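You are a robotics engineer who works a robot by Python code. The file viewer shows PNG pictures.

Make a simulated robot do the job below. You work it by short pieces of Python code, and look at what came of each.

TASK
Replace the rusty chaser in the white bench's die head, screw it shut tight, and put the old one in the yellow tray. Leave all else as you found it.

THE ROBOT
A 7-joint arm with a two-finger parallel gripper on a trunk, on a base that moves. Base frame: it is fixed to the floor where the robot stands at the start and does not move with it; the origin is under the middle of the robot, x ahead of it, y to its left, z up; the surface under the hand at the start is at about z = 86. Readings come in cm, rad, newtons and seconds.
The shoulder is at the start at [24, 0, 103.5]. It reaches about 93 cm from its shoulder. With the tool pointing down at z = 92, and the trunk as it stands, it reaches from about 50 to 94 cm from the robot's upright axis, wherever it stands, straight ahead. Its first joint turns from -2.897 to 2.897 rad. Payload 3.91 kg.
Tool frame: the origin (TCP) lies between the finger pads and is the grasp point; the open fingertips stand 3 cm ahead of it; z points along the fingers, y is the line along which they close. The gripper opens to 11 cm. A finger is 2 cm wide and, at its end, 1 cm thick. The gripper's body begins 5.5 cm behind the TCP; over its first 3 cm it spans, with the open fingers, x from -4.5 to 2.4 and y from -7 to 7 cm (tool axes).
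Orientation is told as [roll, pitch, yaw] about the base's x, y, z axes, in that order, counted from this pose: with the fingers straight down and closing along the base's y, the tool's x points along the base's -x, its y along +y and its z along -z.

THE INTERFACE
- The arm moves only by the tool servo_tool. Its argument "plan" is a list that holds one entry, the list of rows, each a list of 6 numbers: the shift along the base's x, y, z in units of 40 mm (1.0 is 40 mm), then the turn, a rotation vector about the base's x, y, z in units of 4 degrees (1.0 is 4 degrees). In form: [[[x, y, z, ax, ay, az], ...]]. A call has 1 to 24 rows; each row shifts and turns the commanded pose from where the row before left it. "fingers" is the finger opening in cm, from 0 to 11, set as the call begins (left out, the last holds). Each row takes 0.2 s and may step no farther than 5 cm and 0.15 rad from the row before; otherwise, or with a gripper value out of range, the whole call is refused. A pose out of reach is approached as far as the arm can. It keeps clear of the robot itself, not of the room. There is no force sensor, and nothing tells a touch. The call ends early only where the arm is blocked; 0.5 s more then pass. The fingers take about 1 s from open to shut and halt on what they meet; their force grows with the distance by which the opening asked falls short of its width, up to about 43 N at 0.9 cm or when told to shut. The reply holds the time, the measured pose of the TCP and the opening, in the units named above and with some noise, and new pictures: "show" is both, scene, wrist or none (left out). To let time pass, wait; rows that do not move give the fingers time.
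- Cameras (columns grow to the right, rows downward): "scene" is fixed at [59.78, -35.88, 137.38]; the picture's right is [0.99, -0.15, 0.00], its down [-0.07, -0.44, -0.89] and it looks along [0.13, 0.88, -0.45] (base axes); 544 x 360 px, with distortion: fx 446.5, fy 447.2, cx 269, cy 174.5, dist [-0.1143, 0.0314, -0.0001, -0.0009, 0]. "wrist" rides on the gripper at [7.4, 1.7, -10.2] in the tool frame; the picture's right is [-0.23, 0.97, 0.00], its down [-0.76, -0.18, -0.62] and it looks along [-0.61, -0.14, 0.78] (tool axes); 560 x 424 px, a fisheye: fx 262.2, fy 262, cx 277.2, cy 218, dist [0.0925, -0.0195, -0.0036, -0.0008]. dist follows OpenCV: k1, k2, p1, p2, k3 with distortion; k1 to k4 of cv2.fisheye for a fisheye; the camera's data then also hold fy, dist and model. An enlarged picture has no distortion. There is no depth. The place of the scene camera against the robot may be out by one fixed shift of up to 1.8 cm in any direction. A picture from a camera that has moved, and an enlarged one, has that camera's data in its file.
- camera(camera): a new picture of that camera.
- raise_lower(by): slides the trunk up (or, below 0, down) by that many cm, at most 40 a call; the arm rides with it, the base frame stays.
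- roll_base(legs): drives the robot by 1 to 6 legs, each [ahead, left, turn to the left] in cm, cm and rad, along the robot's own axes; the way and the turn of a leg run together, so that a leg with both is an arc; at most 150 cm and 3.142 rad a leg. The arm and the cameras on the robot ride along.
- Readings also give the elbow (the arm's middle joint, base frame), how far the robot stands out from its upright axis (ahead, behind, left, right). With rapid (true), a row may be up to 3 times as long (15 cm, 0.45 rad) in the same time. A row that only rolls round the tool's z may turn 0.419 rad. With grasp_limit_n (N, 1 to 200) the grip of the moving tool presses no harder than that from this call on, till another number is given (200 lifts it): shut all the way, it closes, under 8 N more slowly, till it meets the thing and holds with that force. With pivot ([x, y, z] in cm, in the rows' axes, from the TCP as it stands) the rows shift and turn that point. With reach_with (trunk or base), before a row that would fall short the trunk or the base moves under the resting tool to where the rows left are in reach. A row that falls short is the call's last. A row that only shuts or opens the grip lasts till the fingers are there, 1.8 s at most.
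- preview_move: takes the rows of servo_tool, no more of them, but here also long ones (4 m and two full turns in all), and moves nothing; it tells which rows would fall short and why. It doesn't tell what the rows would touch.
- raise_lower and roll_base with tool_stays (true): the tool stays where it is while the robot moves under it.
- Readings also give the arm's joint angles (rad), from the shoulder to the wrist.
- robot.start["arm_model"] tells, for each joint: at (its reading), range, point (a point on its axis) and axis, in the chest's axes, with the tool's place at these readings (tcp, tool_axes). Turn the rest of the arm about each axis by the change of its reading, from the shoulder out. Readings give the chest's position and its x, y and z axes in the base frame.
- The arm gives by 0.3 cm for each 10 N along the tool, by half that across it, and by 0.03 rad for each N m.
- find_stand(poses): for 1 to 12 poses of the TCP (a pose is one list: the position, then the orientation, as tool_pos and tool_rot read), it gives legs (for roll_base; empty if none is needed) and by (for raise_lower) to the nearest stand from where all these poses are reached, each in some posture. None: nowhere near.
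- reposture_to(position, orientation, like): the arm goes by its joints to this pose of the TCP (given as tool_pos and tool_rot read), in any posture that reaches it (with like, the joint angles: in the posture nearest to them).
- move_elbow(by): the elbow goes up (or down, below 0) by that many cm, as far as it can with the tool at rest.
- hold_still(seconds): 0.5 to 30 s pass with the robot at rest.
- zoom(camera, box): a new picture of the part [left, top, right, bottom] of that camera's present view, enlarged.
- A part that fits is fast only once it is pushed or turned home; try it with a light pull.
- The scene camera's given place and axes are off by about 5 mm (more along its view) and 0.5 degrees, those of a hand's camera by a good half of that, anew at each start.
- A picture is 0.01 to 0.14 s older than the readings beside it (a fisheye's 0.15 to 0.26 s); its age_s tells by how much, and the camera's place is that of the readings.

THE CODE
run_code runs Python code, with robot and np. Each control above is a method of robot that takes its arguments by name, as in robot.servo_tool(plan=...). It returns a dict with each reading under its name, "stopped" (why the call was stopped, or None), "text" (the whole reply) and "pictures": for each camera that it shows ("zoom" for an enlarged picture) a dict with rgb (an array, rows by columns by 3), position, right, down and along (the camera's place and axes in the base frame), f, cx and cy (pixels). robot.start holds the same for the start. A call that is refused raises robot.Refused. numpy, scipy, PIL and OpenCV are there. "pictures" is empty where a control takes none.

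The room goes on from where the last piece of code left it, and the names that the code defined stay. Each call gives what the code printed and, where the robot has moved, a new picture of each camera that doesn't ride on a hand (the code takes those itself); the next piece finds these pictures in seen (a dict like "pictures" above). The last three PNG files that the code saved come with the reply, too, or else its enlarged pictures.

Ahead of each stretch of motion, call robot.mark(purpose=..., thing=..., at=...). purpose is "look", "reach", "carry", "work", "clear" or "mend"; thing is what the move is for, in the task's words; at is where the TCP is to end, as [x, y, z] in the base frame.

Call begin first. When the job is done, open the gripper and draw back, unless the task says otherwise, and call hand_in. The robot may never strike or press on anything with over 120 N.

Request:
begin()

```text
The code runs in /workdir/runs/start0.
t: 0.0
tool_pos: [55.55, -0.32, 105.8]
tool_rot: [-0.002, 0.001, -0.001]
gripper_width: 11.0
joint angles: [-1.197, 1.878, 1.016, 2.201, 0.983, 1.801, 1.979]
elbow: [39.38, 30.41, 116.24]
trunk travel left (down, up): [-55.0, 13.2]
robot x, y, heading: [0.12, 0.0, 0.002]
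stands out: [60.3, 34.0, 36.8, 34.0]
chest position: [13.96, -0.02, 103.52]
chest axes: [[1.0, 0.0, 0.0], [0.0, 1.0, 0.0], [0.0, 0.0, 1.0]]
at 0 s; pictures: scene
```

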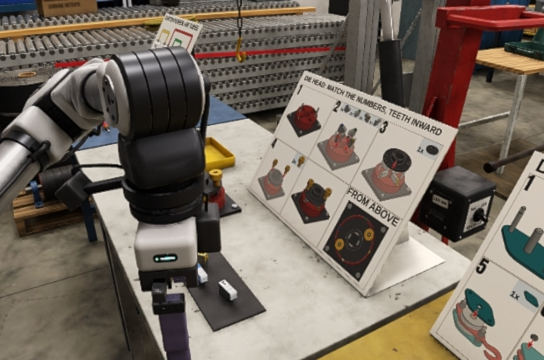

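```python
from PIL import Image
import cv2, json
print({k:v for k,v in robot.start.items() if k not in('pictures',)})
def save(p,name,scale=1):
    im=Image.fromarray(p['rgb'])
    if scale!=1: im=im.resize((int(im.width*scale),int(im.height*scale)),Image.LANCZOS)
    im.save(name)
r=robot.camera(camera='wrist'); w0=r['pictures']['wrist']; save(w0,'w0.png',2)
print({k:v for k,v in w0.items() if k!='rgb'})
r=robot.zoom(camera='scene',box=[245,60,465,300]); z=r['pictures']['zoom']; save(z,'z0.png'); print(z['rgb'].shape)
r=robot.zoom(camera='scene',box=[150,130,310,340]); z=r['pictures']['zoom']; save(z,'z1.png')
print({k:v for k,v in z.items() if k!='rgb'})
```

```text
{'stopped': None, 'text': 't: 0.0\ntool_pos: [55.55, -0.32, 105.8]\ntool_rot: [-0.002, 0.001, -0.001]\ngripper_width: 11.0\njoint angles: [-1.197, 1.878, 1.016, 2.201, 0.983, 1.801, 1.979]\nelbow: [39.38, 30.41, 116.24]\ntrunk travel left (down, up): [-55.0, 13.2]\nrobot x, y, heading: [0.12, 0.0, 0.002]\nstands out: [60.3, 34.0, 36.8, 34.0]\nchest position: [13.96, -0.02, 103.52]\nchest axes: [[1.0, 0.0, 0.0], [0.0, 1.0, 0.0], [0.0, 0.0, 1.0]]', 't': 0.0, 'tool_pos': [55.55, -0.32, 105.8], 'tool_rot': [-0.002, 0.001, -0.001], 'gripper_width': 11.0, 'joint angles': [-1.197, 1.878, 1.016, 2.201, 0.983, 1.801, 1.979], 'elbow': [39.38, 30.41, 116.24], 'trunk travel left (down, up)': [-55.0, 13.2], 'robot x, y, heading': [0.12, 0.0, 0.002], 'stands out': [60.3, 34.0, 36.8, 34.0], 'chest position': [13.96, -0.02, 103.52], 'chest axes': [[1.0, 0.0, 0.0], [0.0, 1.0, 0.0], [0.0, 0.0, 1.0]], 'arm_model': {'at': [-1.19695, 1.87832, 1.01491, 2.20138, 0.98279, 1.80083, 1.97955], 'range': [[-2.86234, 2.86234], [-1.15192, 2.16421], [-2.56563, 2.56563], [0.03491, 2.56563], [-2.86234, 2.86234], [-2.00713, 2.00713], [-3.00197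, 3.00197]], 'point': [[10.0, 0.0, 10.0], [10.0, 0.0, 0.0], [13.76, 9.58, 3.27], [25.11, 30.32, 12.67], [32.08, 21.6, 17.2], [41.54, -0.28, 22.78], [41.54, -0.28, 15.78]], 'axis': [[0.0, 0.0, -1.0], [0.9309, -0.3652, 0.0], [0.3481, 0.8873, 0.3027], [0.5851, 0.0466, -0.8096], [0.3863, -0.8938, 0.2277], [0.9178, 0.397, 0.001], [0.0008, 0.0007, -1.0]], 'slides': [False, False, False, False, False, False, False], 'tcp': [41.55, -0.27, 2.28], 'tool_axes': [[-1.0, 0.0006, -0.0008], [0.0006, 1.0, 0.0007], [0.0008, 0.0007, -1.0]]}}
{'position': array([ 48.22,   1.47, 115.91]), 'right': array([0.2286, 0.9735, 0.0015]), 'down': array([ 0.7601, -0.1794,  0.6246]), 'along': array([ 0.6083, -0.1416, -0.781 ]), 'f': 262.2, 'cx': 277.2, 'cy': 218.0, 'fy': 262.0, 'dist': array([ 0.0925, -0.0195, -0.0036, -0.0008]), 'model': 'fisheye', 'age_s': 0.211}
(358, 544, 3)
{'position': array([ 59.78, -35.88, 137.38]), 'right': array([ 0.989 , -0.1482,  0.    ]), 'down': array([-0.0662, -0.4417, -0.8947]), 'along': array([ 0.1326,  0.8849, -0.4466]), 'f': 748.0, 'cx': 338.9, 'cy': 74.9, 'age_s': 0.022}
at 0 s; pictures: w0.png, z0.png, z1.png
```

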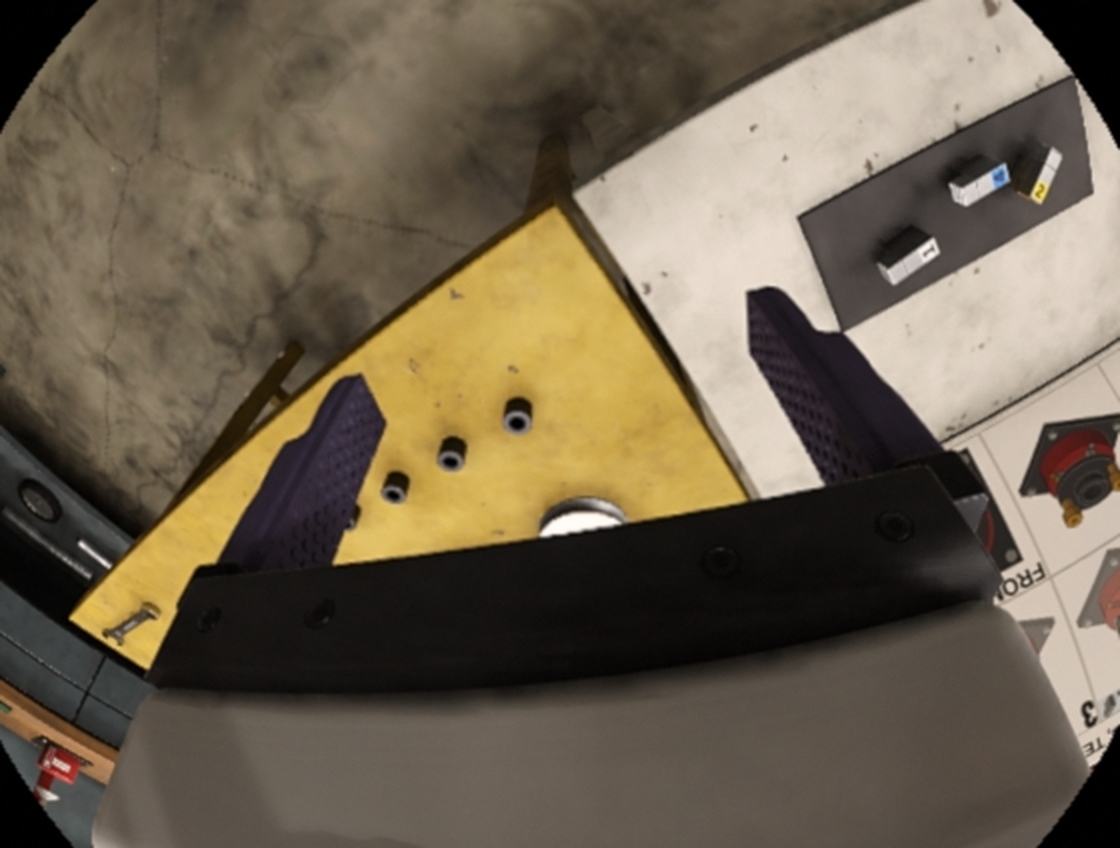

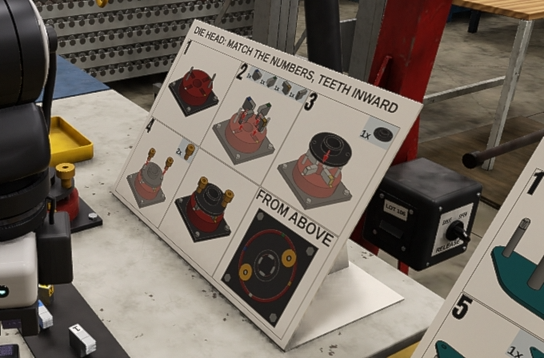

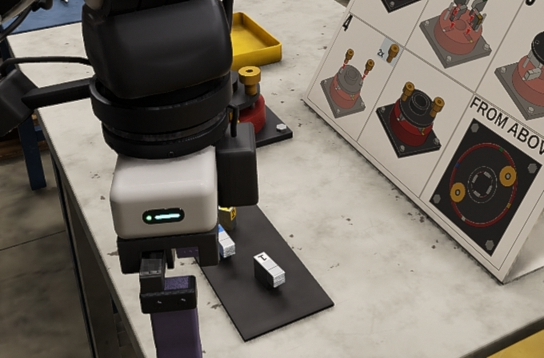

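```python
def zoom(cam,box,name=None,scale=2):
    r=robot.zoom(camera=cam,box=[int(b) for b in box]); z=r['pictures']['zoom']
    if name: save(z,name,scale)
    return z
za=zoom('scene',[275,80,375,180],'z0.png')
zb=zoom('scene',[345,105,445,215],'z1.png')
zc=zoom('scene',[245,140,345,240],'z2.png')
```

```text
at 0 s; pictures: z0.png, z1.png, z2.png
```

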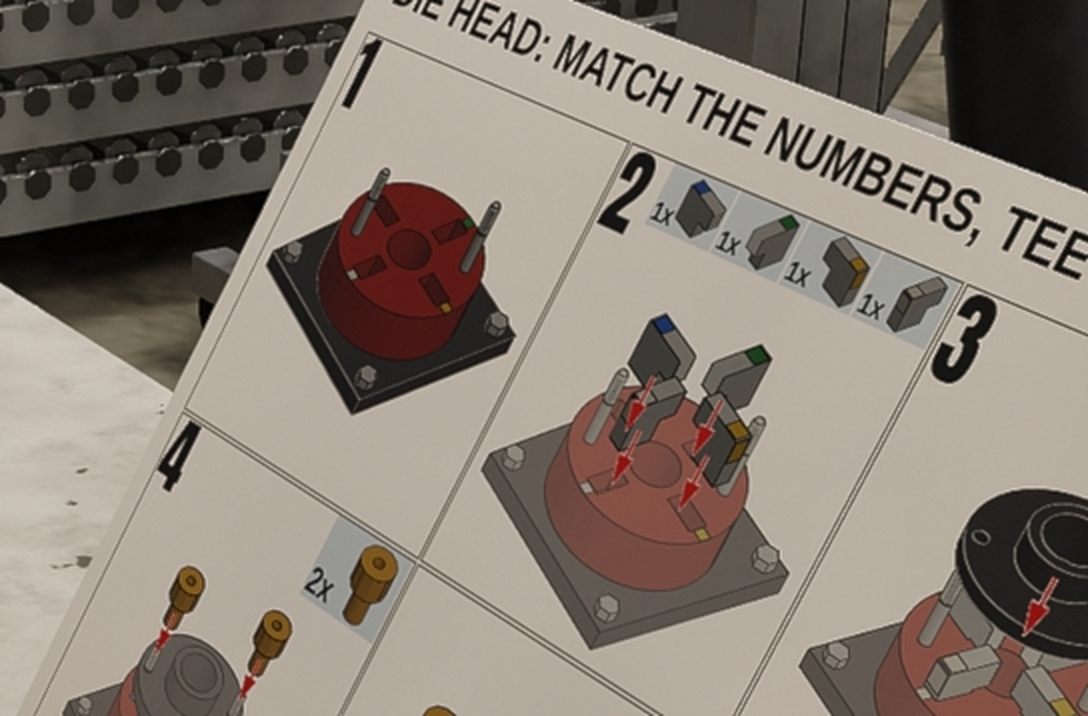

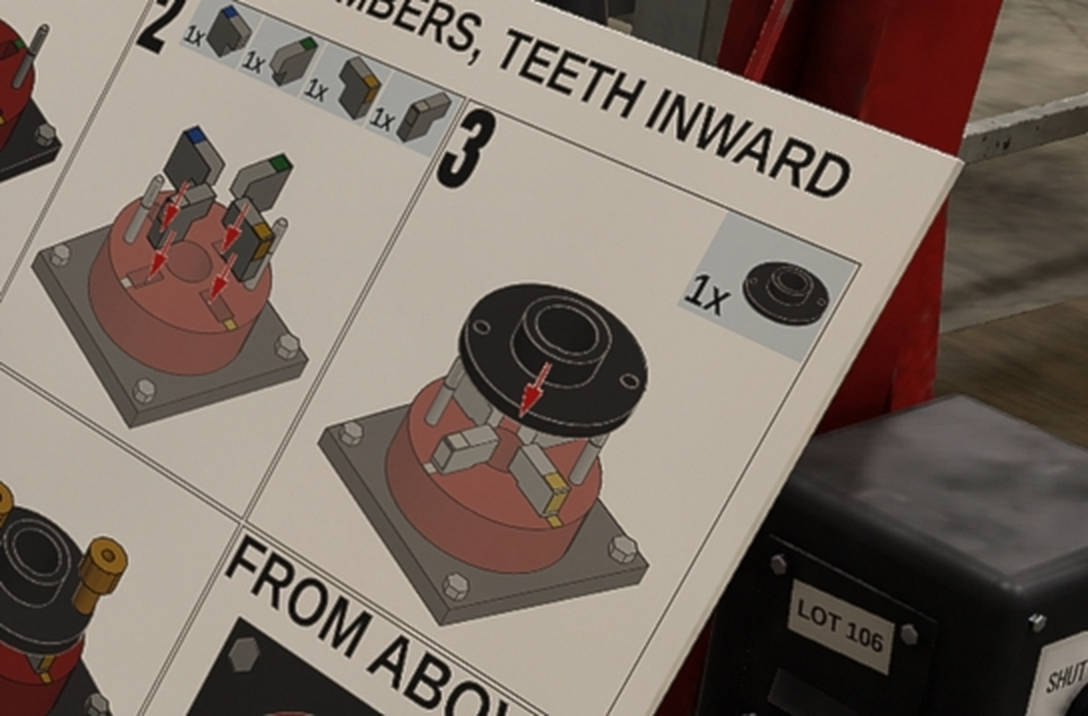

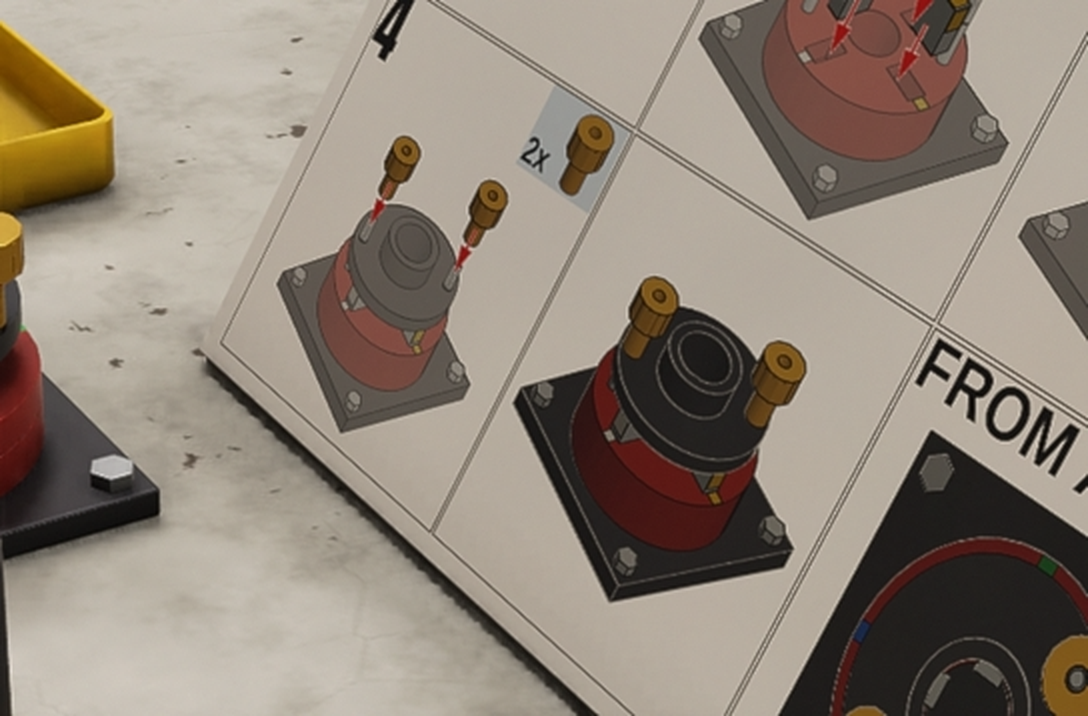

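```python
za=zoom('scene',[310,185,410,285],'z0.png')
zb=zoom('scene',[180,130,270,220],'z1.png')
zc=zoom('wrist',[420,40,560,170],'z2.png')
```

```text
at 0 s; pictures: z0.png, z1.png, z2.png
```

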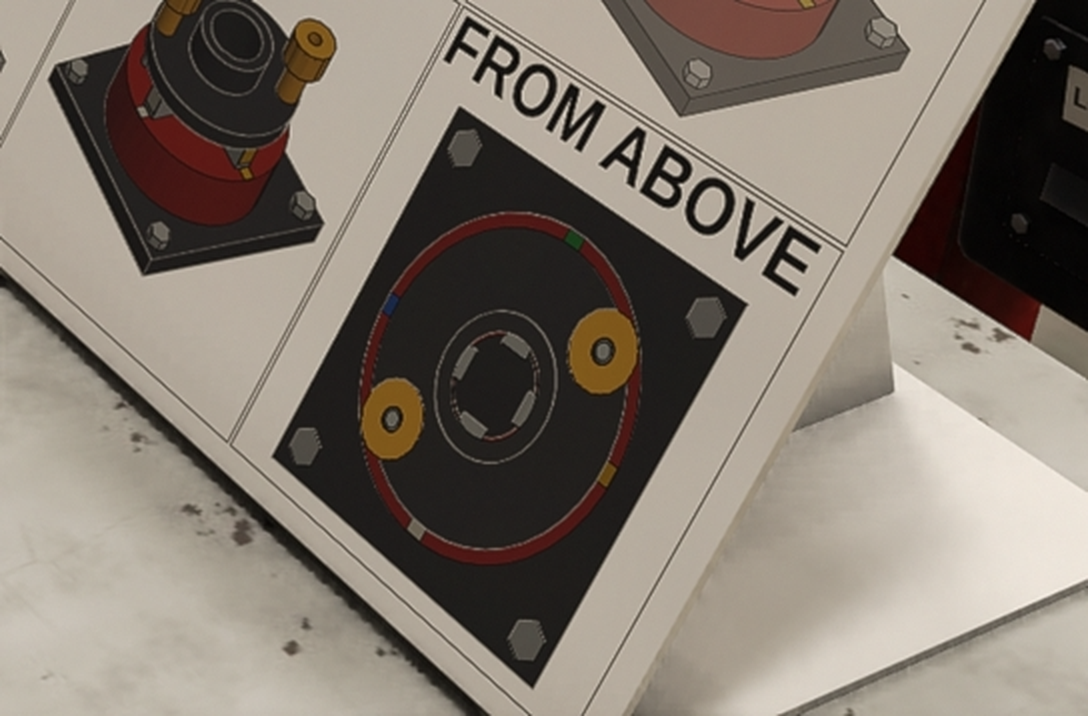

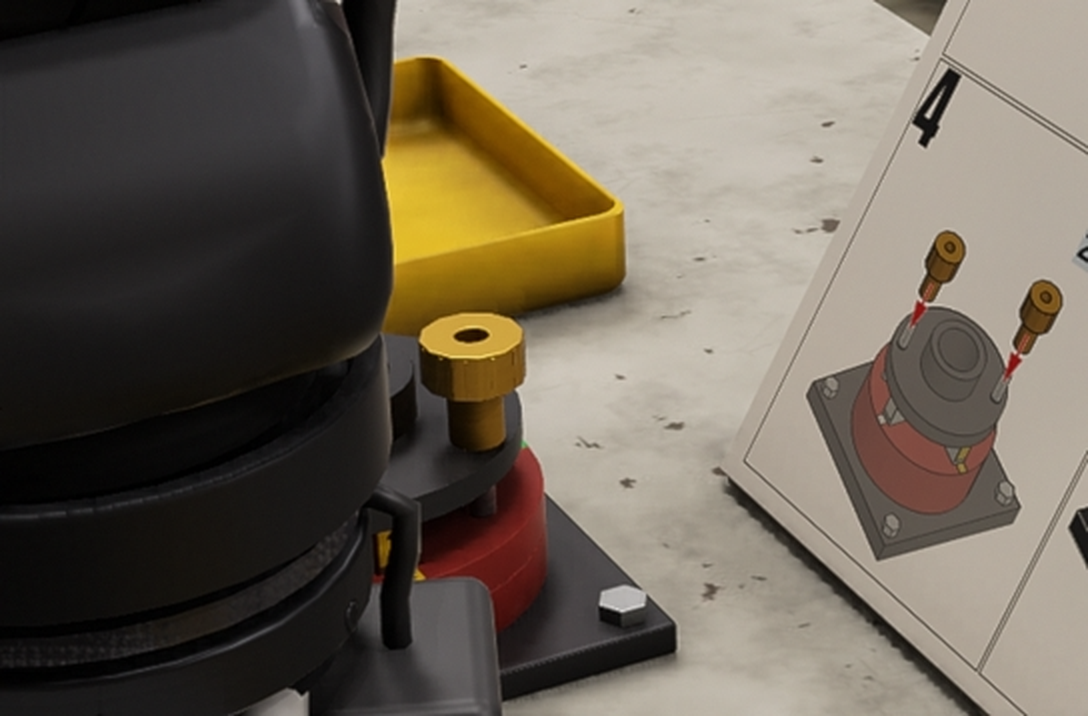

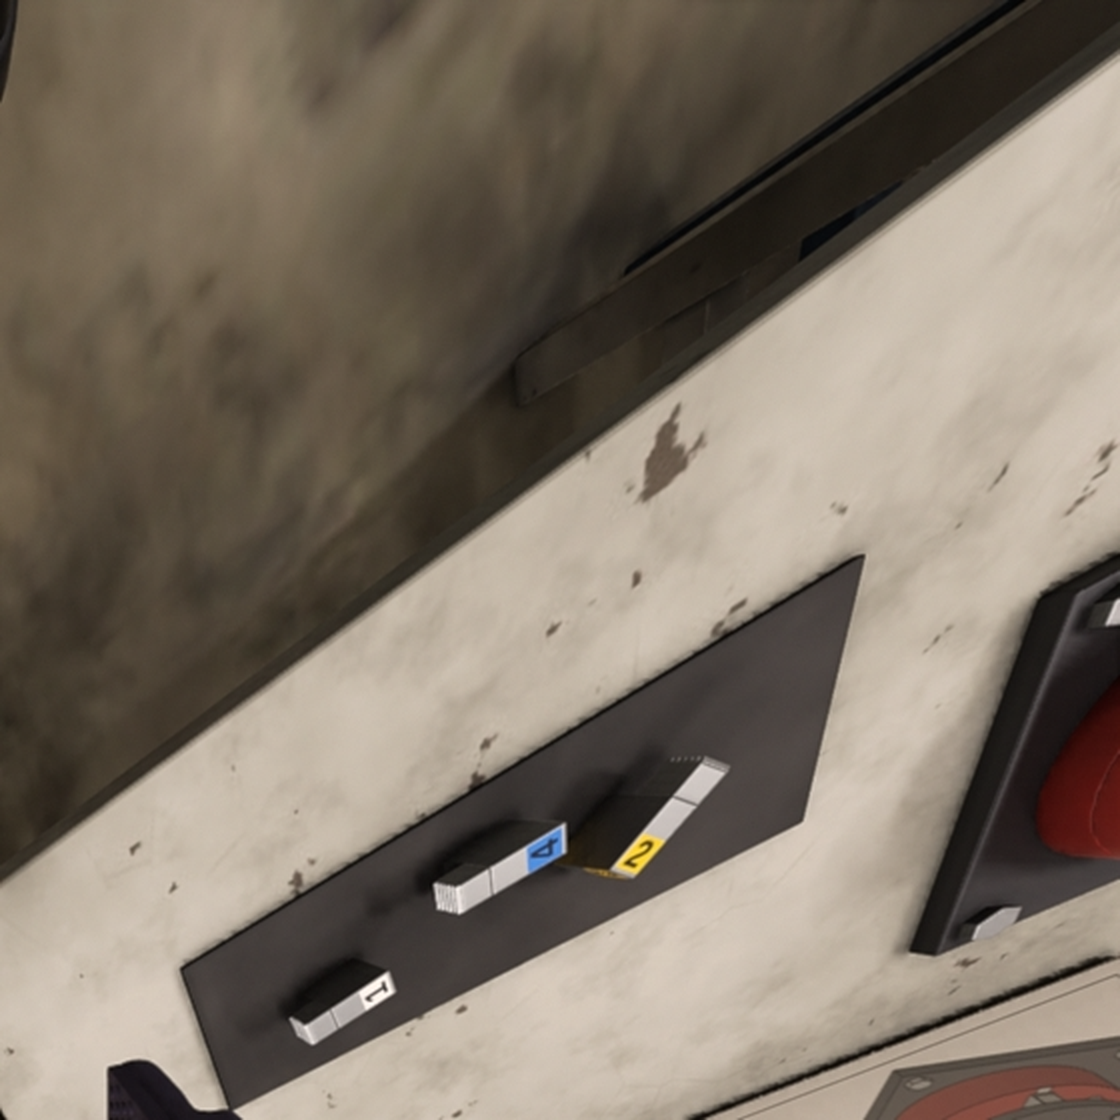

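```python
from scipy.spatial.transform import Rotation as Rot
from scipy.optimize import least_squares
def ray(p,u,v):
    f=p['f']; fy=p.get('fy',f)
    if 'dist' in p and p['dist'] is not None:
        K=np.array([[f,0,p['cx']],[0,fy,p['cy']],[0,0,1.]])
        pt=np.array([[[u,v]]],float)
        if p.get('model')=='fisheye':
            x,y=cv2.fisheye.undistortPoints(pt,K,np.array(p['dist'],float))[0,0]
        else:
            x,y=cv2.undistortPoints(pt,K,np.array(p['dist'],float))[0,0]
    else:
        x=(u-p['cx'])/f; y=(v-p['cy'])/fy
    d=np.array(p['right'])*x+np.array(p['down'])*y+np.array(p['along'])
    return np.array(p['position'],float), d/np.linalg.norm(d)
def proj(p,P):
    P=np.atleast_2d(np.array(P,float))-np.array(p['position'])
    c=np.stack([P@p['right'],P@p['down'],P@p['along']],1)
    f=p['f']; fy=p.get('fy',f)
    K=np.array([[f,0,p['cx']],[0,fy,p['cy']],[0,0,1.]])
    if 'dist' in p and p['dist'] is not None:
        if p.get('model')=='fisheye':
            return cv2.fisheye.projectPoints(c[None],np.zeros(3),np.zeros(3),K,np.array(p['dist'],float))[0][0]
        return cv2.projectPoints(c,np.zeros(3),np.zeros(3),K,np.array(p['dist'],float))[0][:,0]
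    return np.stack([c[:,0]/c[:,2]*f+p['cx'],c[:,1]/c[:,2]*fy+p['cy']],1)
def onz(p,u,v,z):
    o,d=ray(p,u,v); return o+d*(z-o[2])/d[2]
def tri(obs):
    A=np.zeros((3,3)); b=np.zeros(3); R=[]
    for p,u,v in obs:
        o,d=ray(p,u,v); M=np.eye(3)-np.outer(d,d); A+=M; b+=M@o; R.append((o,M))
    X=np.linalg.solve(A,b)
    return X,[round(float(np.linalg.norm(M@(X-o))),2) for o,M in R]
np.set_printoptions(precision=3,suppress=True)
s0=robot.start['pictures']['scene']
print({k:v for k,v in s0.items() if k!='rgb'}); print({k:v for k,v in zc.items() if k!='rgb'}, zc['rgb'].shape)
zs=zoom('scene',[180,240,280,340],'z0.png')
zw=zoom('wrist',[380,50,530,200],'z1.png')
save(s0,'s0.png',2)
```

```text
{'position': array([ 59.78, -35.88, 137.38]), 'right': array([ 0.989, -0.148,  0.   ]), 'down': array([-0.066, -0.442, -0.895]), 'along': array([ 0.133,  0.885, -0.447]), 'f': 446.5, 'cx': 269.0, 'cy': 174.5, 'fy': 447.2, 'dist': array([-0.114,  0.031, -0.   , -0.001,  0.   ]), 'model': 'radial', 'age_s': 0.022}
{'position': array([ 48.22,   1.47, 115.91]), 'right': array([0.229, 0.974, 0.002]), 'down': array([ 0.76 , -0.179,  0.625]), 'along': array([ 0.608, -0.142, -0.781]), 'f': 288.0, 'cx': -57.7, 'cy': 617.3, 'age_s': 0.211} (560, 560, 3)
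at 0 s; pictures: z0.png, z1.png, s0.png
```

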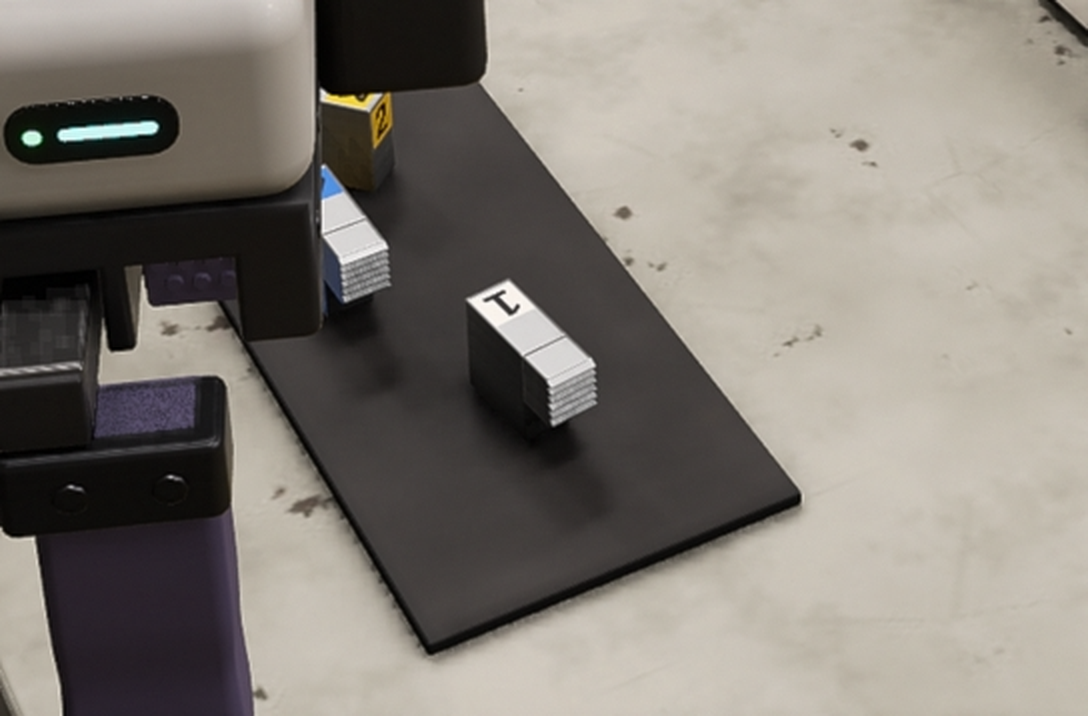

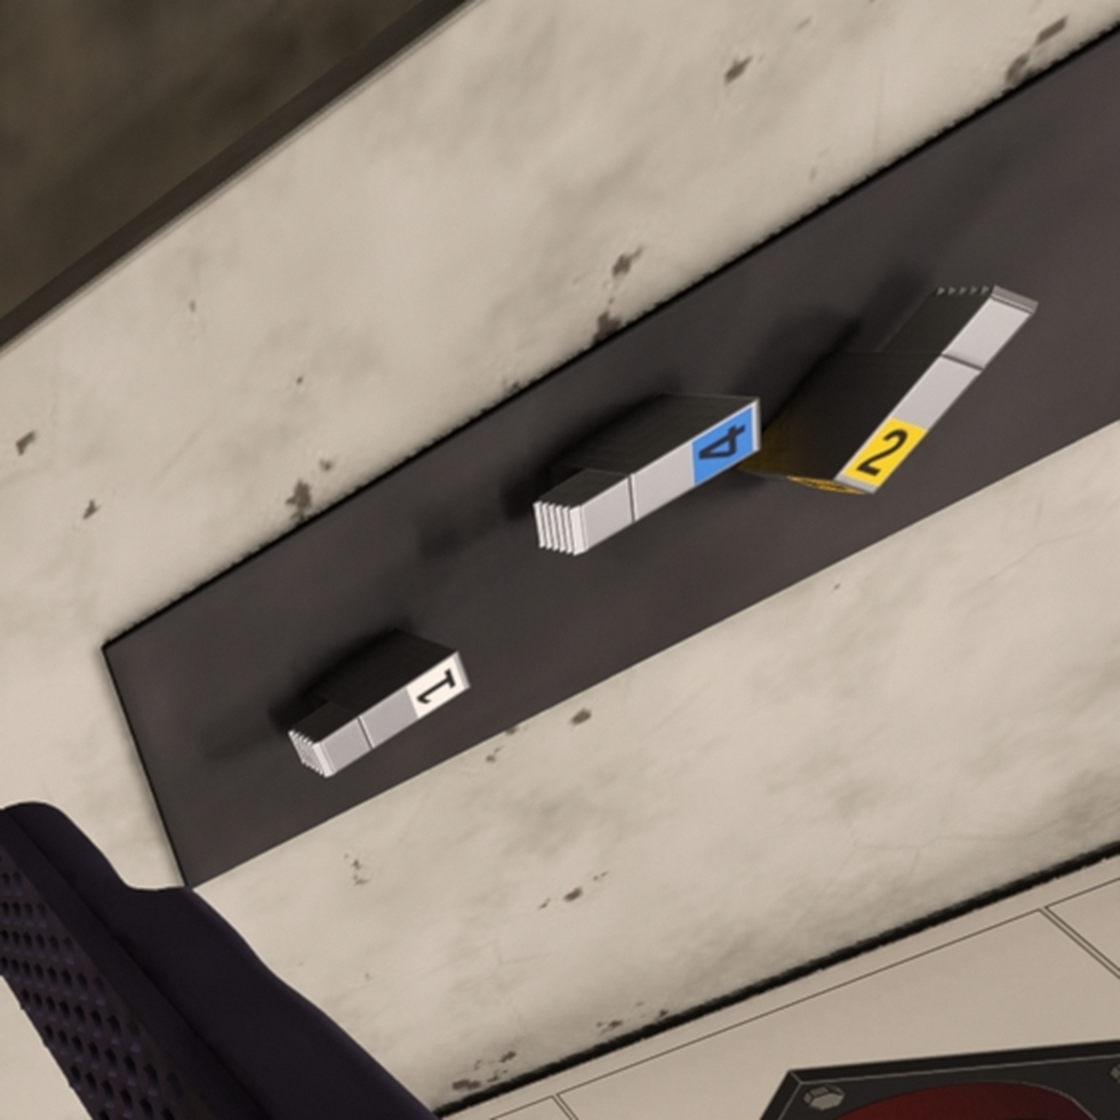

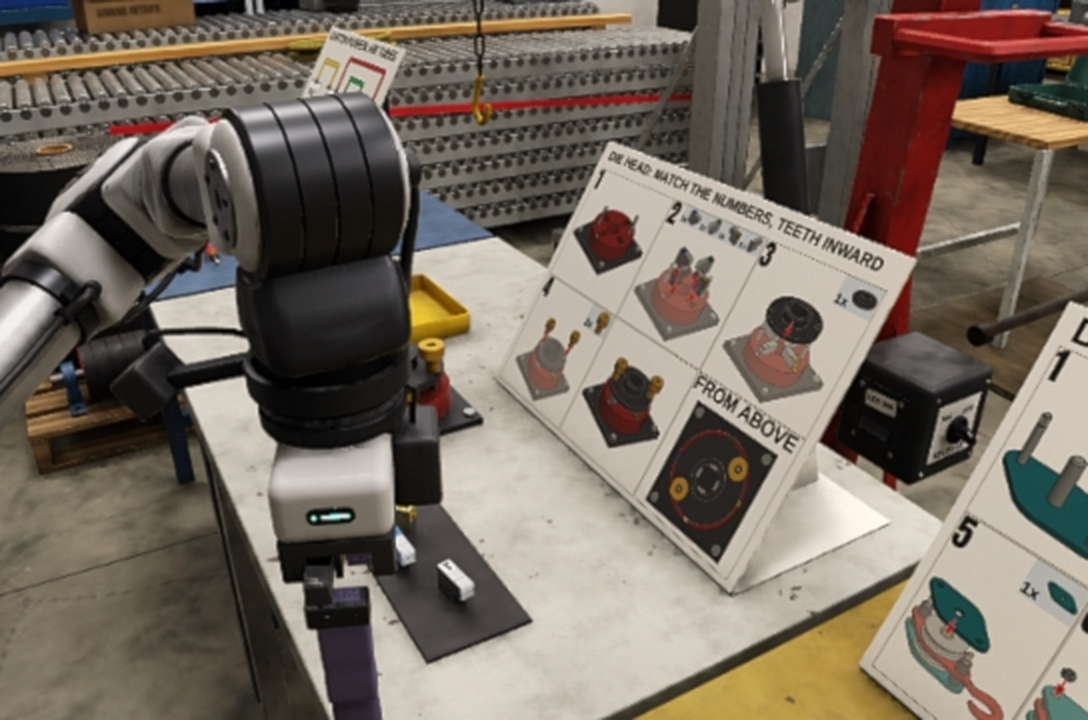

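```python
def h(p,u,v,s=2): return (p,(u+.5)/s-.5,(v+.5)/s-.5)
print('mat near-left',tri([h(zs,428,648),h(zw,105,648)]))
print('mat near-right',tri([h(zs,800,495),h(zw,189,886)]))
print('ch1 back corners',tri([h(zs,467,298),h(zw,458,652)]),tri([h(zs,508,279),h(zw,469,686)]))
print('ch1 front',tri([h(zs,547,384),h(zw,311,742)]),tri([h(zs,590,360),h(zw,331,774)]))
print('spot',tri([h(zs,858,145),h(zw,580,717)]),tri([h(zs,623,213),h(zw,580,717)]))
print('plate corner', tri([h(zb,676,625),h(zc,938,953)]), 'bolt',tri([h(zb,622,598),h(zc,995,922)]))
for nm,(u,v) in dict(tray1=(622,285),tray2=(390,335),platebase=(676,652),card=(725,478)).items(): print(nm,onz(*h(zb,u,v),86))
for nm,(u,v) in dict(benchfl=(155,305),benchfr=(497,237),cardbl=(500,382),cardbr=(732,593),benchL=(335,715),benchR=(940,523)).items(): print(nm,onz(*h(s0,u,v),86))
for nm,(u,v) in dict(matfl=(863,555),matfr=(803,820),platel=(1040,600),plater=(915,950)).items(): print(nm,onz(*h(zc,u,v),86.3))
for z in (94,96,98): print('nut',z,onz(*h(zb,472,335),z))
```

```text
mat near-left (array([58.641, 13.738, 86.468]), [0.11, 0.11])
mat near-right (array([67.184, 17.285, 86.148]), [0.17, 0.17])
ch1 back corners (array([59.948, 21.577, 89.156]), [0.21, 0.21]) (array([60.941, 22.134, 89.133]), [0.2, 0.2])
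ch1 front (array([61.577, 18.398, 89.137]), [0.22, 0.22]) (array([62.629, 19.113, 89.113]), [0.18, 0.18])
spot (array([70.72 , 37.842, 77.554]), [2.46, 2.46]) (array([64.126, 28.036, 86.019]), [0.2, 0.2])
plate corner (array([66.338, 49.354, 86.105]), [0.24, 0.24]) bolt (array([64.871, 49.545, 86.925]), [0.3, 0.3])
tray1 [66.678 72.53  86.   ]
tray2 [58.834 69.833 86.   ]
platebase [66.262 48.532 86.   ]
card [68.68  58.413 86.   ]
benchfl [21.696 88.638 86.   ]
benchfr [ 74.387 109.938  86.   ]
cardbl [69.168 57.979 86.   ]
cardbr [84.357 18.212 86.   ]
benchL [51.904 10.066 86.   ]
benchR [107.205  23.966  86.   ]
matfl [50.152 35.124 86.3  ]
matfr [58.457 38.558 86.3  ]
platel [52.834 42.011 86.3  ]
plater [65.668 47.427 86.3  ]
nut 94 [61.23  53.036 94.   ]
nut 96 [61.164 48.937 96.   ]
nut 98 [61.097 44.837 98.   ]
at 0 s; pictures: none, as the robot has not moved
```

```python
print(robot.find_stand(poses=[[57,51,96,0,0,0.38],[57,77,92,0,0,0.38],[61,20,90,0,0,0.38]])['text'])
# card top corners, assuming side edges in planes perpendicular to the bottom edge
A=np.array([69.168,57.979,86]);B=np.array([84.357,18.212,86]); e=(A-B)/np.linalg.norm(A-B); print(e, np.arctan2(-e[0],e[1]))
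for P,(u,v) in ((A,(612,142)),(B,(915,258))):
    o,d=ray(*h(s0,u,v)); t=((P-o)@e)/(d@e); X=o+t*d; print(X,X-P)
print({k:v for k,v in zb.items() if k!='rgb'})
```

```text
legs: [[7.5, 30.0, 0.0]]
by: 0.0
[-0.357  0.934  0.   ] 0.3648497313839247
[ 83.174  63.328 113.227] [14.006  5.349 27.227]
[ 98.655  23.673 113.136] [14.298  5.461 27.136]
{'position': array([ 59.78, -35.88, 137.38]), 'right': array([ 0.989, -0.148,  0.   ]), 'down': array([-0.066, -0.442, -0.895]), 'along': array([ 0.133,  0.885, -0.447]), 'f': 1770.8, 'cx': 447.4, 'cy': 177.2, 'age_s': 0.022}
at 0 s; pictures: scene
```

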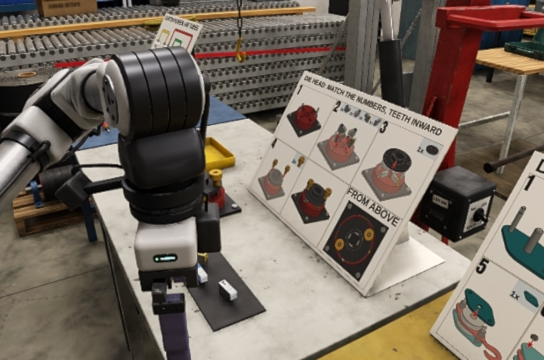

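```python
th=0.38; D=np.array([-4.0,27.0])-np.array([0.12,0])
M=np.array([[np.sin(th)/th,-(1-np.cos(th))/th],[(1-np.cos(th))/th,np.sin(th)/th]])
a,l=np.linalg.solve(M,D); print(a,l)
robot.mark(purpose='reach',thing='thumb nuts of the die head',at=[47.5,47.3,105.8])
r=robot.roll_base(legs=[[float(a),float(l),th]]); print(r['text']); last=r
s1=r['pictures']['scene']; print({k:v for k,v in s1.items() if k!='rgb'})
w1=robot.camera(camera='wrist')['pictures']['wrist']; save(w1,'w0.png',2); save(s1,'s0.png',2)
```

```text
1.0596970611553729 27.457115375923532
t: 2.8
tool_pos: [47.64, 46.96, 105.83]
tool_rot: [0.001, -0.002, 0.377]
gripper_width: 11.0
joint angles: [-1.197, 1.878, 1.014, 2.201, 0.983, 1.801, 1.979]
elbow: [21.04, 69.56, 116.17]
trunk travel left (down, up): [-55.0, 13.2]
robot x, y, heading: [-3.95, 26.81, 0.381]
stands out: [60.3, 34.0, 36.8, 34.0]
chest position: [9.03, 31.92, 103.4]
chest axes: [[0.9292, 0.3695, 0.0], [-0.3695, 0.9292, 0.0003], [0.0002, -0.0003, 1.0]]
{'position': array([ 59.78, -35.88, 137.38]), 'right': array([ 0.989, -0.148,  0.   ]), 'down': array([-0.066, -0.442, -0.895]), 'along': array([ 0.133,  0.885, -0.447]), 'f': 446.5, 'cx': 269.0, 'cy': 174.5, 'fy': 447.2, 'dist': array([-0.114,  0.031, -0.   , -0.001,  0.   ]), 'model': 'radial', 'age_s': 0.033}
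at 3 s; pictures: scene, w0.png, s0.png
```

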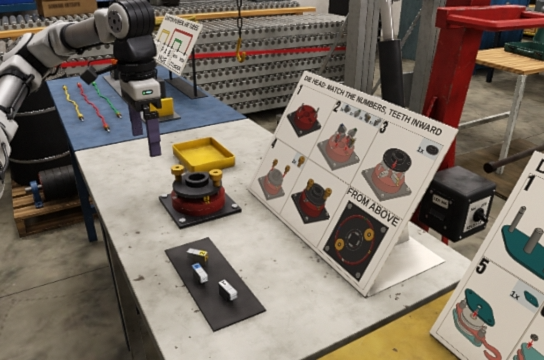

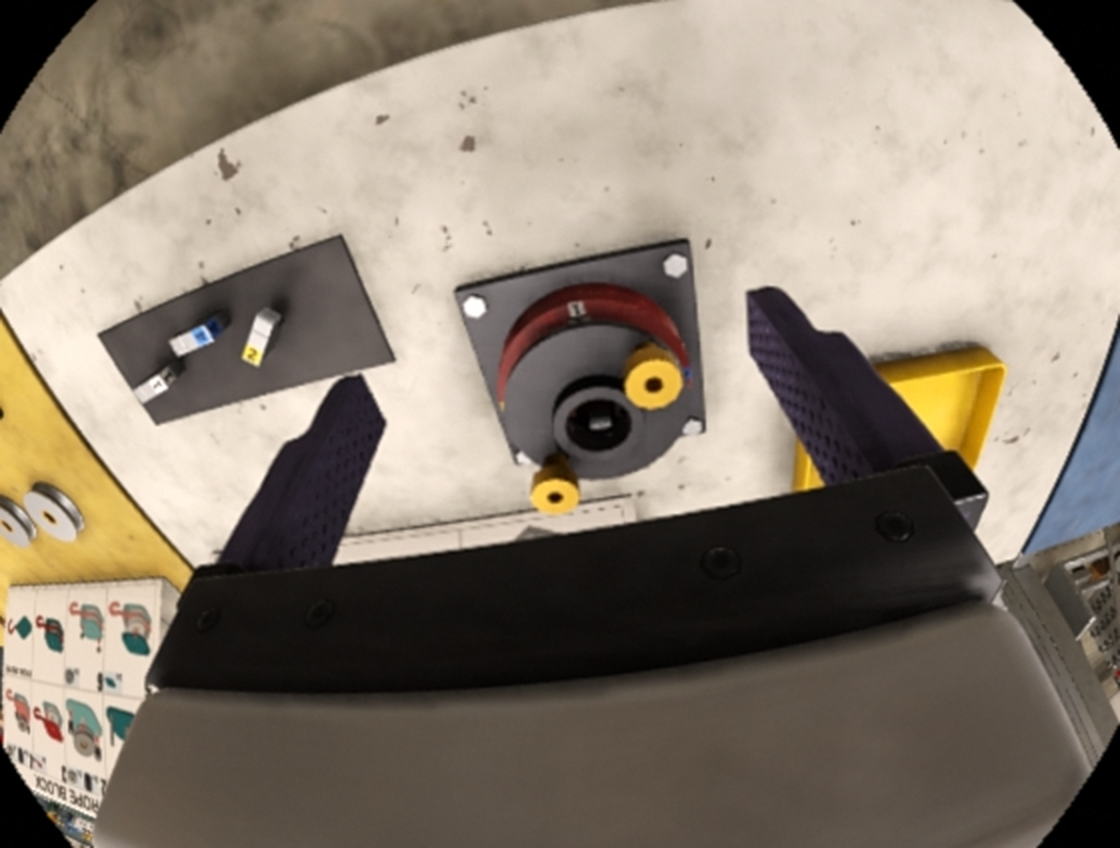

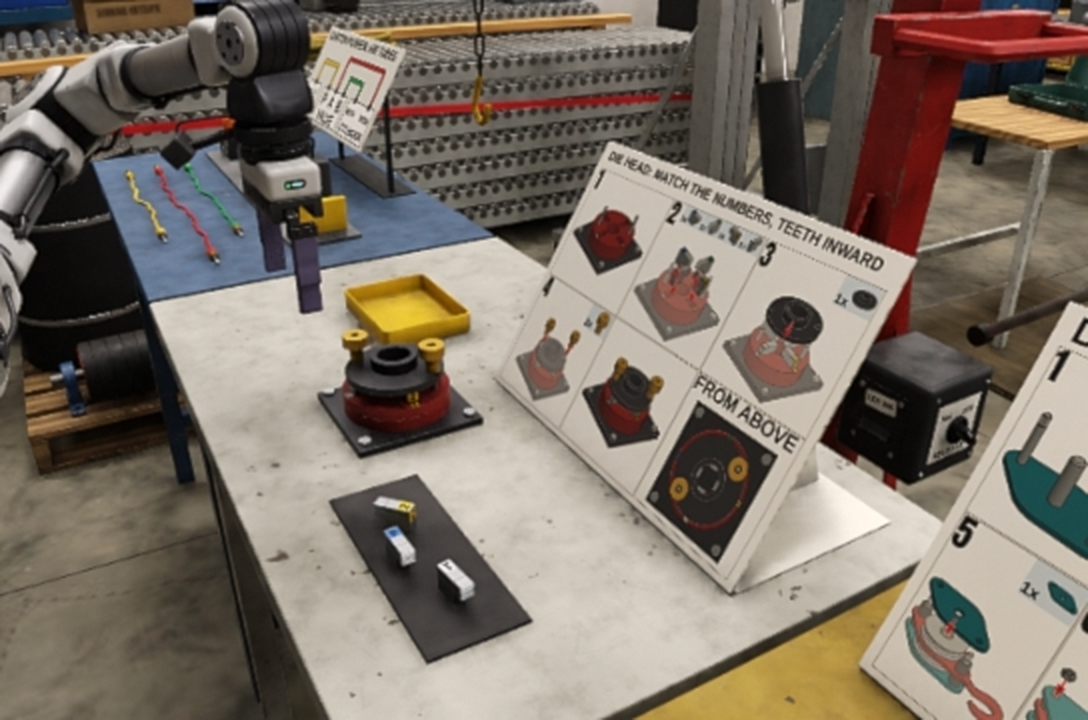

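```python
zs1=zoom('scene',[152,158,248,232],'z0.png')
zw1=zoom('wrist',[222,112,362,262],'z1.png')
zs1b=zoom('scene',[160,230,275,335],'z2.png')
print({k:v for k,v in zs1.items() if k!='rgb'}); print({k:v for k,v in zw1.items() if k!='rgb'})
```

```text
{'position': array([ 59.78, -35.88, 137.38]), 'right': array([ 0.989, -0.148,  0.   ]), 'down': array([-0.066, -0.442, -0.895]), 'along': array([ 0.133,  0.885, -0.447]), 'f': 2144.7, 'cx': 605.8, 'cy': 79.8, 'age_s': 0.033}
{'position': array([ 40.25,  45.93, 116.03]), 'right': array([-0.148,  0.989,  0.002]), 'down': array([0.773, 0.114, 0.624]), 'along': array([ 0.617,  0.093, -0.781]), 'f': 922.1, 'cx': 222.3, 'cy': 399.6, 'age_s': 0.222}
at 3 s; pictures: z0.png, z1.png, z2.png
```

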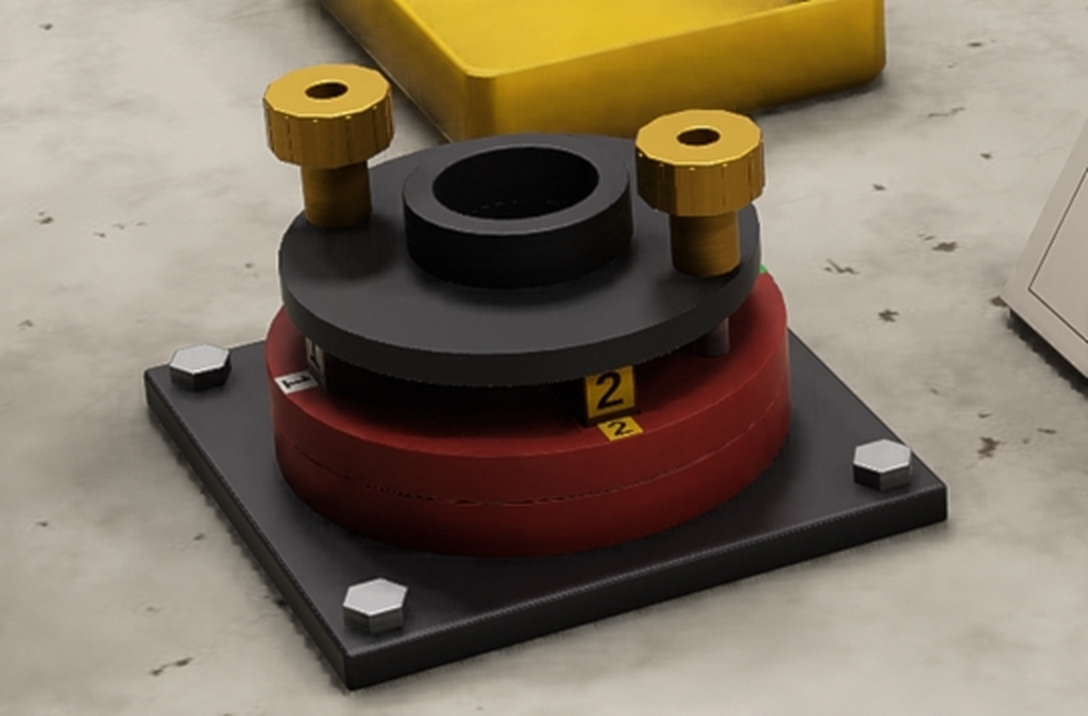

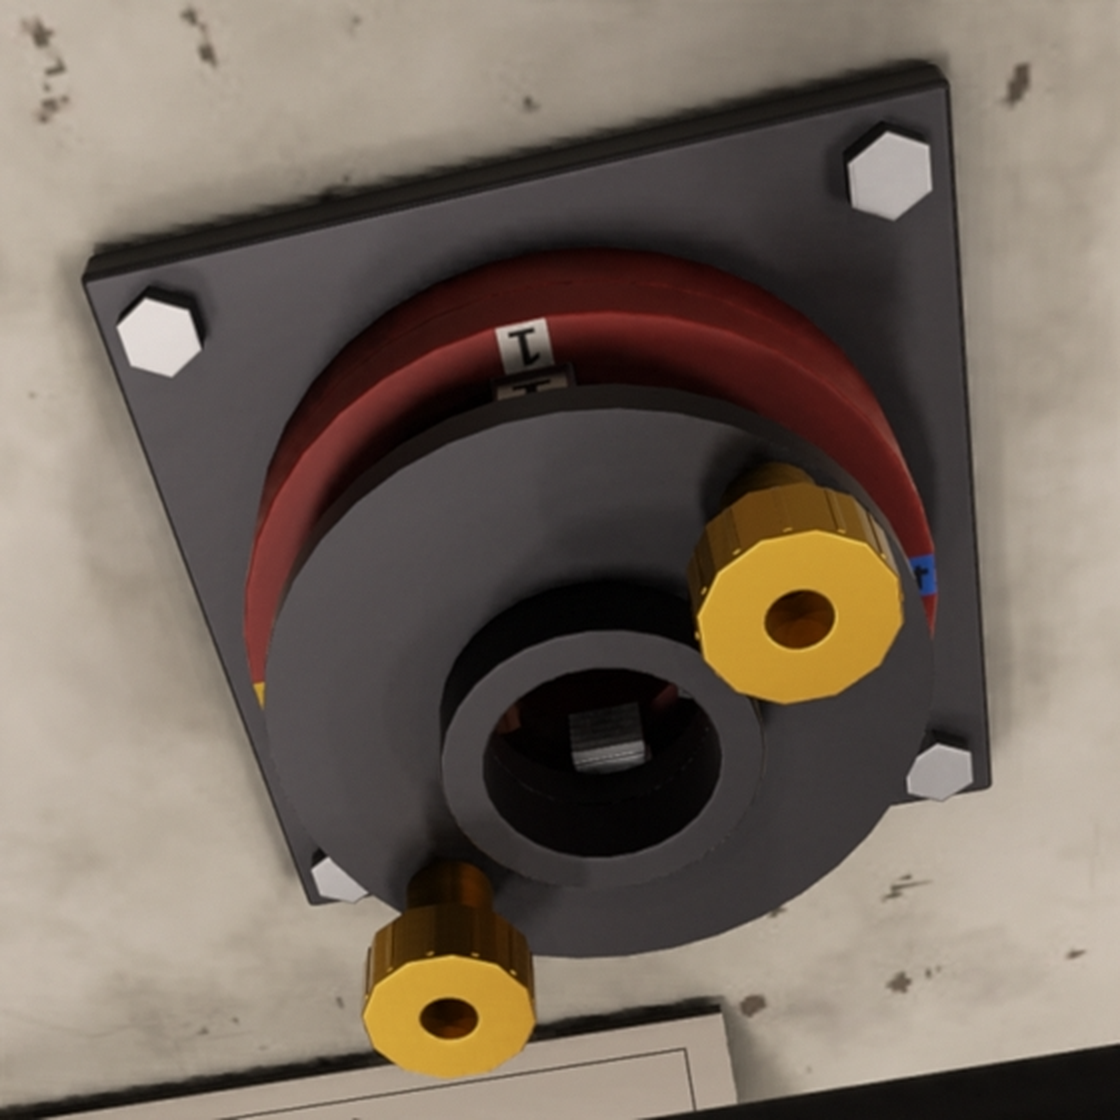

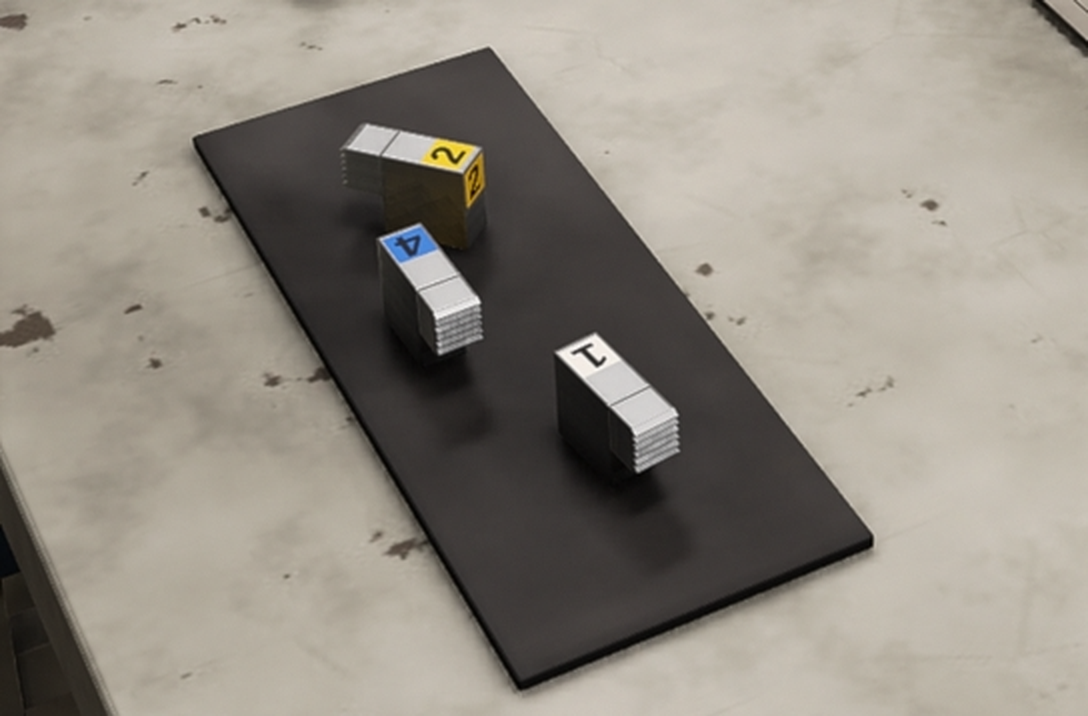

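```python
P={}
for nm,a,b in [('nutA',(326,90),(800,619)),('nutB',(699,136),(449,1017)),('boltNR',(375,596),(158,338)),('boltNL',(200,359),(890,174)),('boltFR',(882,456),(338,878)),
               ('plNR',(345,657),(84,279)),('plNL',(146,372),(947,84)),('plFR',(946,486),(310,904)),('hub',(516,181),(602,759)),('lab1',(296,382),(524,346)),('card',(1003,305),(722,1014))]:
    X,e=tri([h(zs1,*a),h(zw1,*b)]); P[nm]=X; print(nm,X,e)
print('nut dist',np.linalg.norm(P['nutA']-P['nutB']),(P['nutA']+P['nutB'])/2, np.degrees(np.arctan2(*(P['nutB']-P['nutA'])[1::-1])))
print('plate',np.linalg.norm(P['plNR']-P['plNL']),np.linalg.norm(P['plNR']-P['plFR']),np.arctan2(*(P['plFR']-P['plNR'])[1::-1]))
z=P['nutA'][2]
vs=[(777,532-0),(815,531),(862,539),(893,570),(902,617),(881,663),(842,695),(789,702),(735,690),(702,656),(695,611),(717,567),(760,538)]
for v in vs[1:]:
    X=onz(*h(zw1,*v),z)-onz(*h(zw1,800,619),z); print(v,round(np.linalg.norm(X),3),round(np.degrees(np.arctan2(X[1],X[0])),1))
print('hole',np.linalg.norm(onz(*h(zw1,765,621),z)-onz(*h(zw1,835,617),z)))
z=P['hub'][2]
print('hub od',np.linalg.norm(onz(*h(zw1,442,765),z)-onz(*h(zw1,762,752),z)),'id',np.linalg.norm(onz(*h(zw1,484,766),z)-onz(*h(zw1,721,757),z)))
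def zat(p,u,v,xy):
    o,d=ray(p,u,v); t=(np.array(xy)[:2]-o[:2])@d[:2]/(d[:2]@d[:2]); return o+t*d
print(zat(*h(zs1,700,188),P['nutB']),zat(*h(zs1,705,261),P['nutB']))
```

```text
nutA [52.825 52.594 95.793] [0.23, 0.23]
nutB [60.984 49.182 95.648] [0.27, 0.27]
boltNR [53.557 43.323 88.319] [0.12, 0.12]
boltNL [49.255 54.133 88.452] [0.15, 0.15]
boltFR [64.657 47.491 88.287] [0.18, 0.18]
plNR [52.955 42.026 87.711] [0.07, 0.07]
plNL [47.955 54.713 87.919] [0.11, 0.11]
plFR [66.032 47.036 87.638] [0.19, 0.19]
hub [56.865 50.911 93.994] [0.29, 0.29]
lab1 [51.866 48.914 90.529] [0.15, 0.15]
card [68.351 56.415 87.1  ] [0.12, 0.12]
nut dist 8.845267531796608 [56.905 50.888 95.72 ] -22.69187016841256
plate 13.639073169500337 14.004053143094776 0.36589821853147275
(815, 531) 1.314 -172.9
(862, 539) 1.357 160.4
(893, 570) 1.326 132.5
(902, 617) 1.325 99.8
(881, 663) 1.35 67.6
(842, 695) 1.405 38.8
(789, 702) 1.327 9.0
(735, 690) 1.348 -24.6
(702, 656) 1.357 -56.2
(695, 611) 1.384 -86.7
(717, 567) 1.398 -115.9
(760, 538) 1.377 -143.3
hole 0.9069473522244568
hub od 4.801834449081836 id 3.5609195961918796
[61.113 49.18  94.608] [61.127 49.18  92.787]
at 3 s; pictures: none, as the robot has not moved
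```

```python
r=robot.camera(camera='wrist'); print(r.keys(), r['text'])
zf1=zoom('wrist',[125,170,215,260],'z0.png')
zf2=zoom('wrist',[355,130,445,220],'z1.png')
zw1m=zoom('wrist',[45,70,205,230],'z2.png')
```

```text
dict_keys(['stopped', 'text', 'taken', 'pictures']) taken
at 3 s; pictures: z0.png, z1.png, z2.png
```

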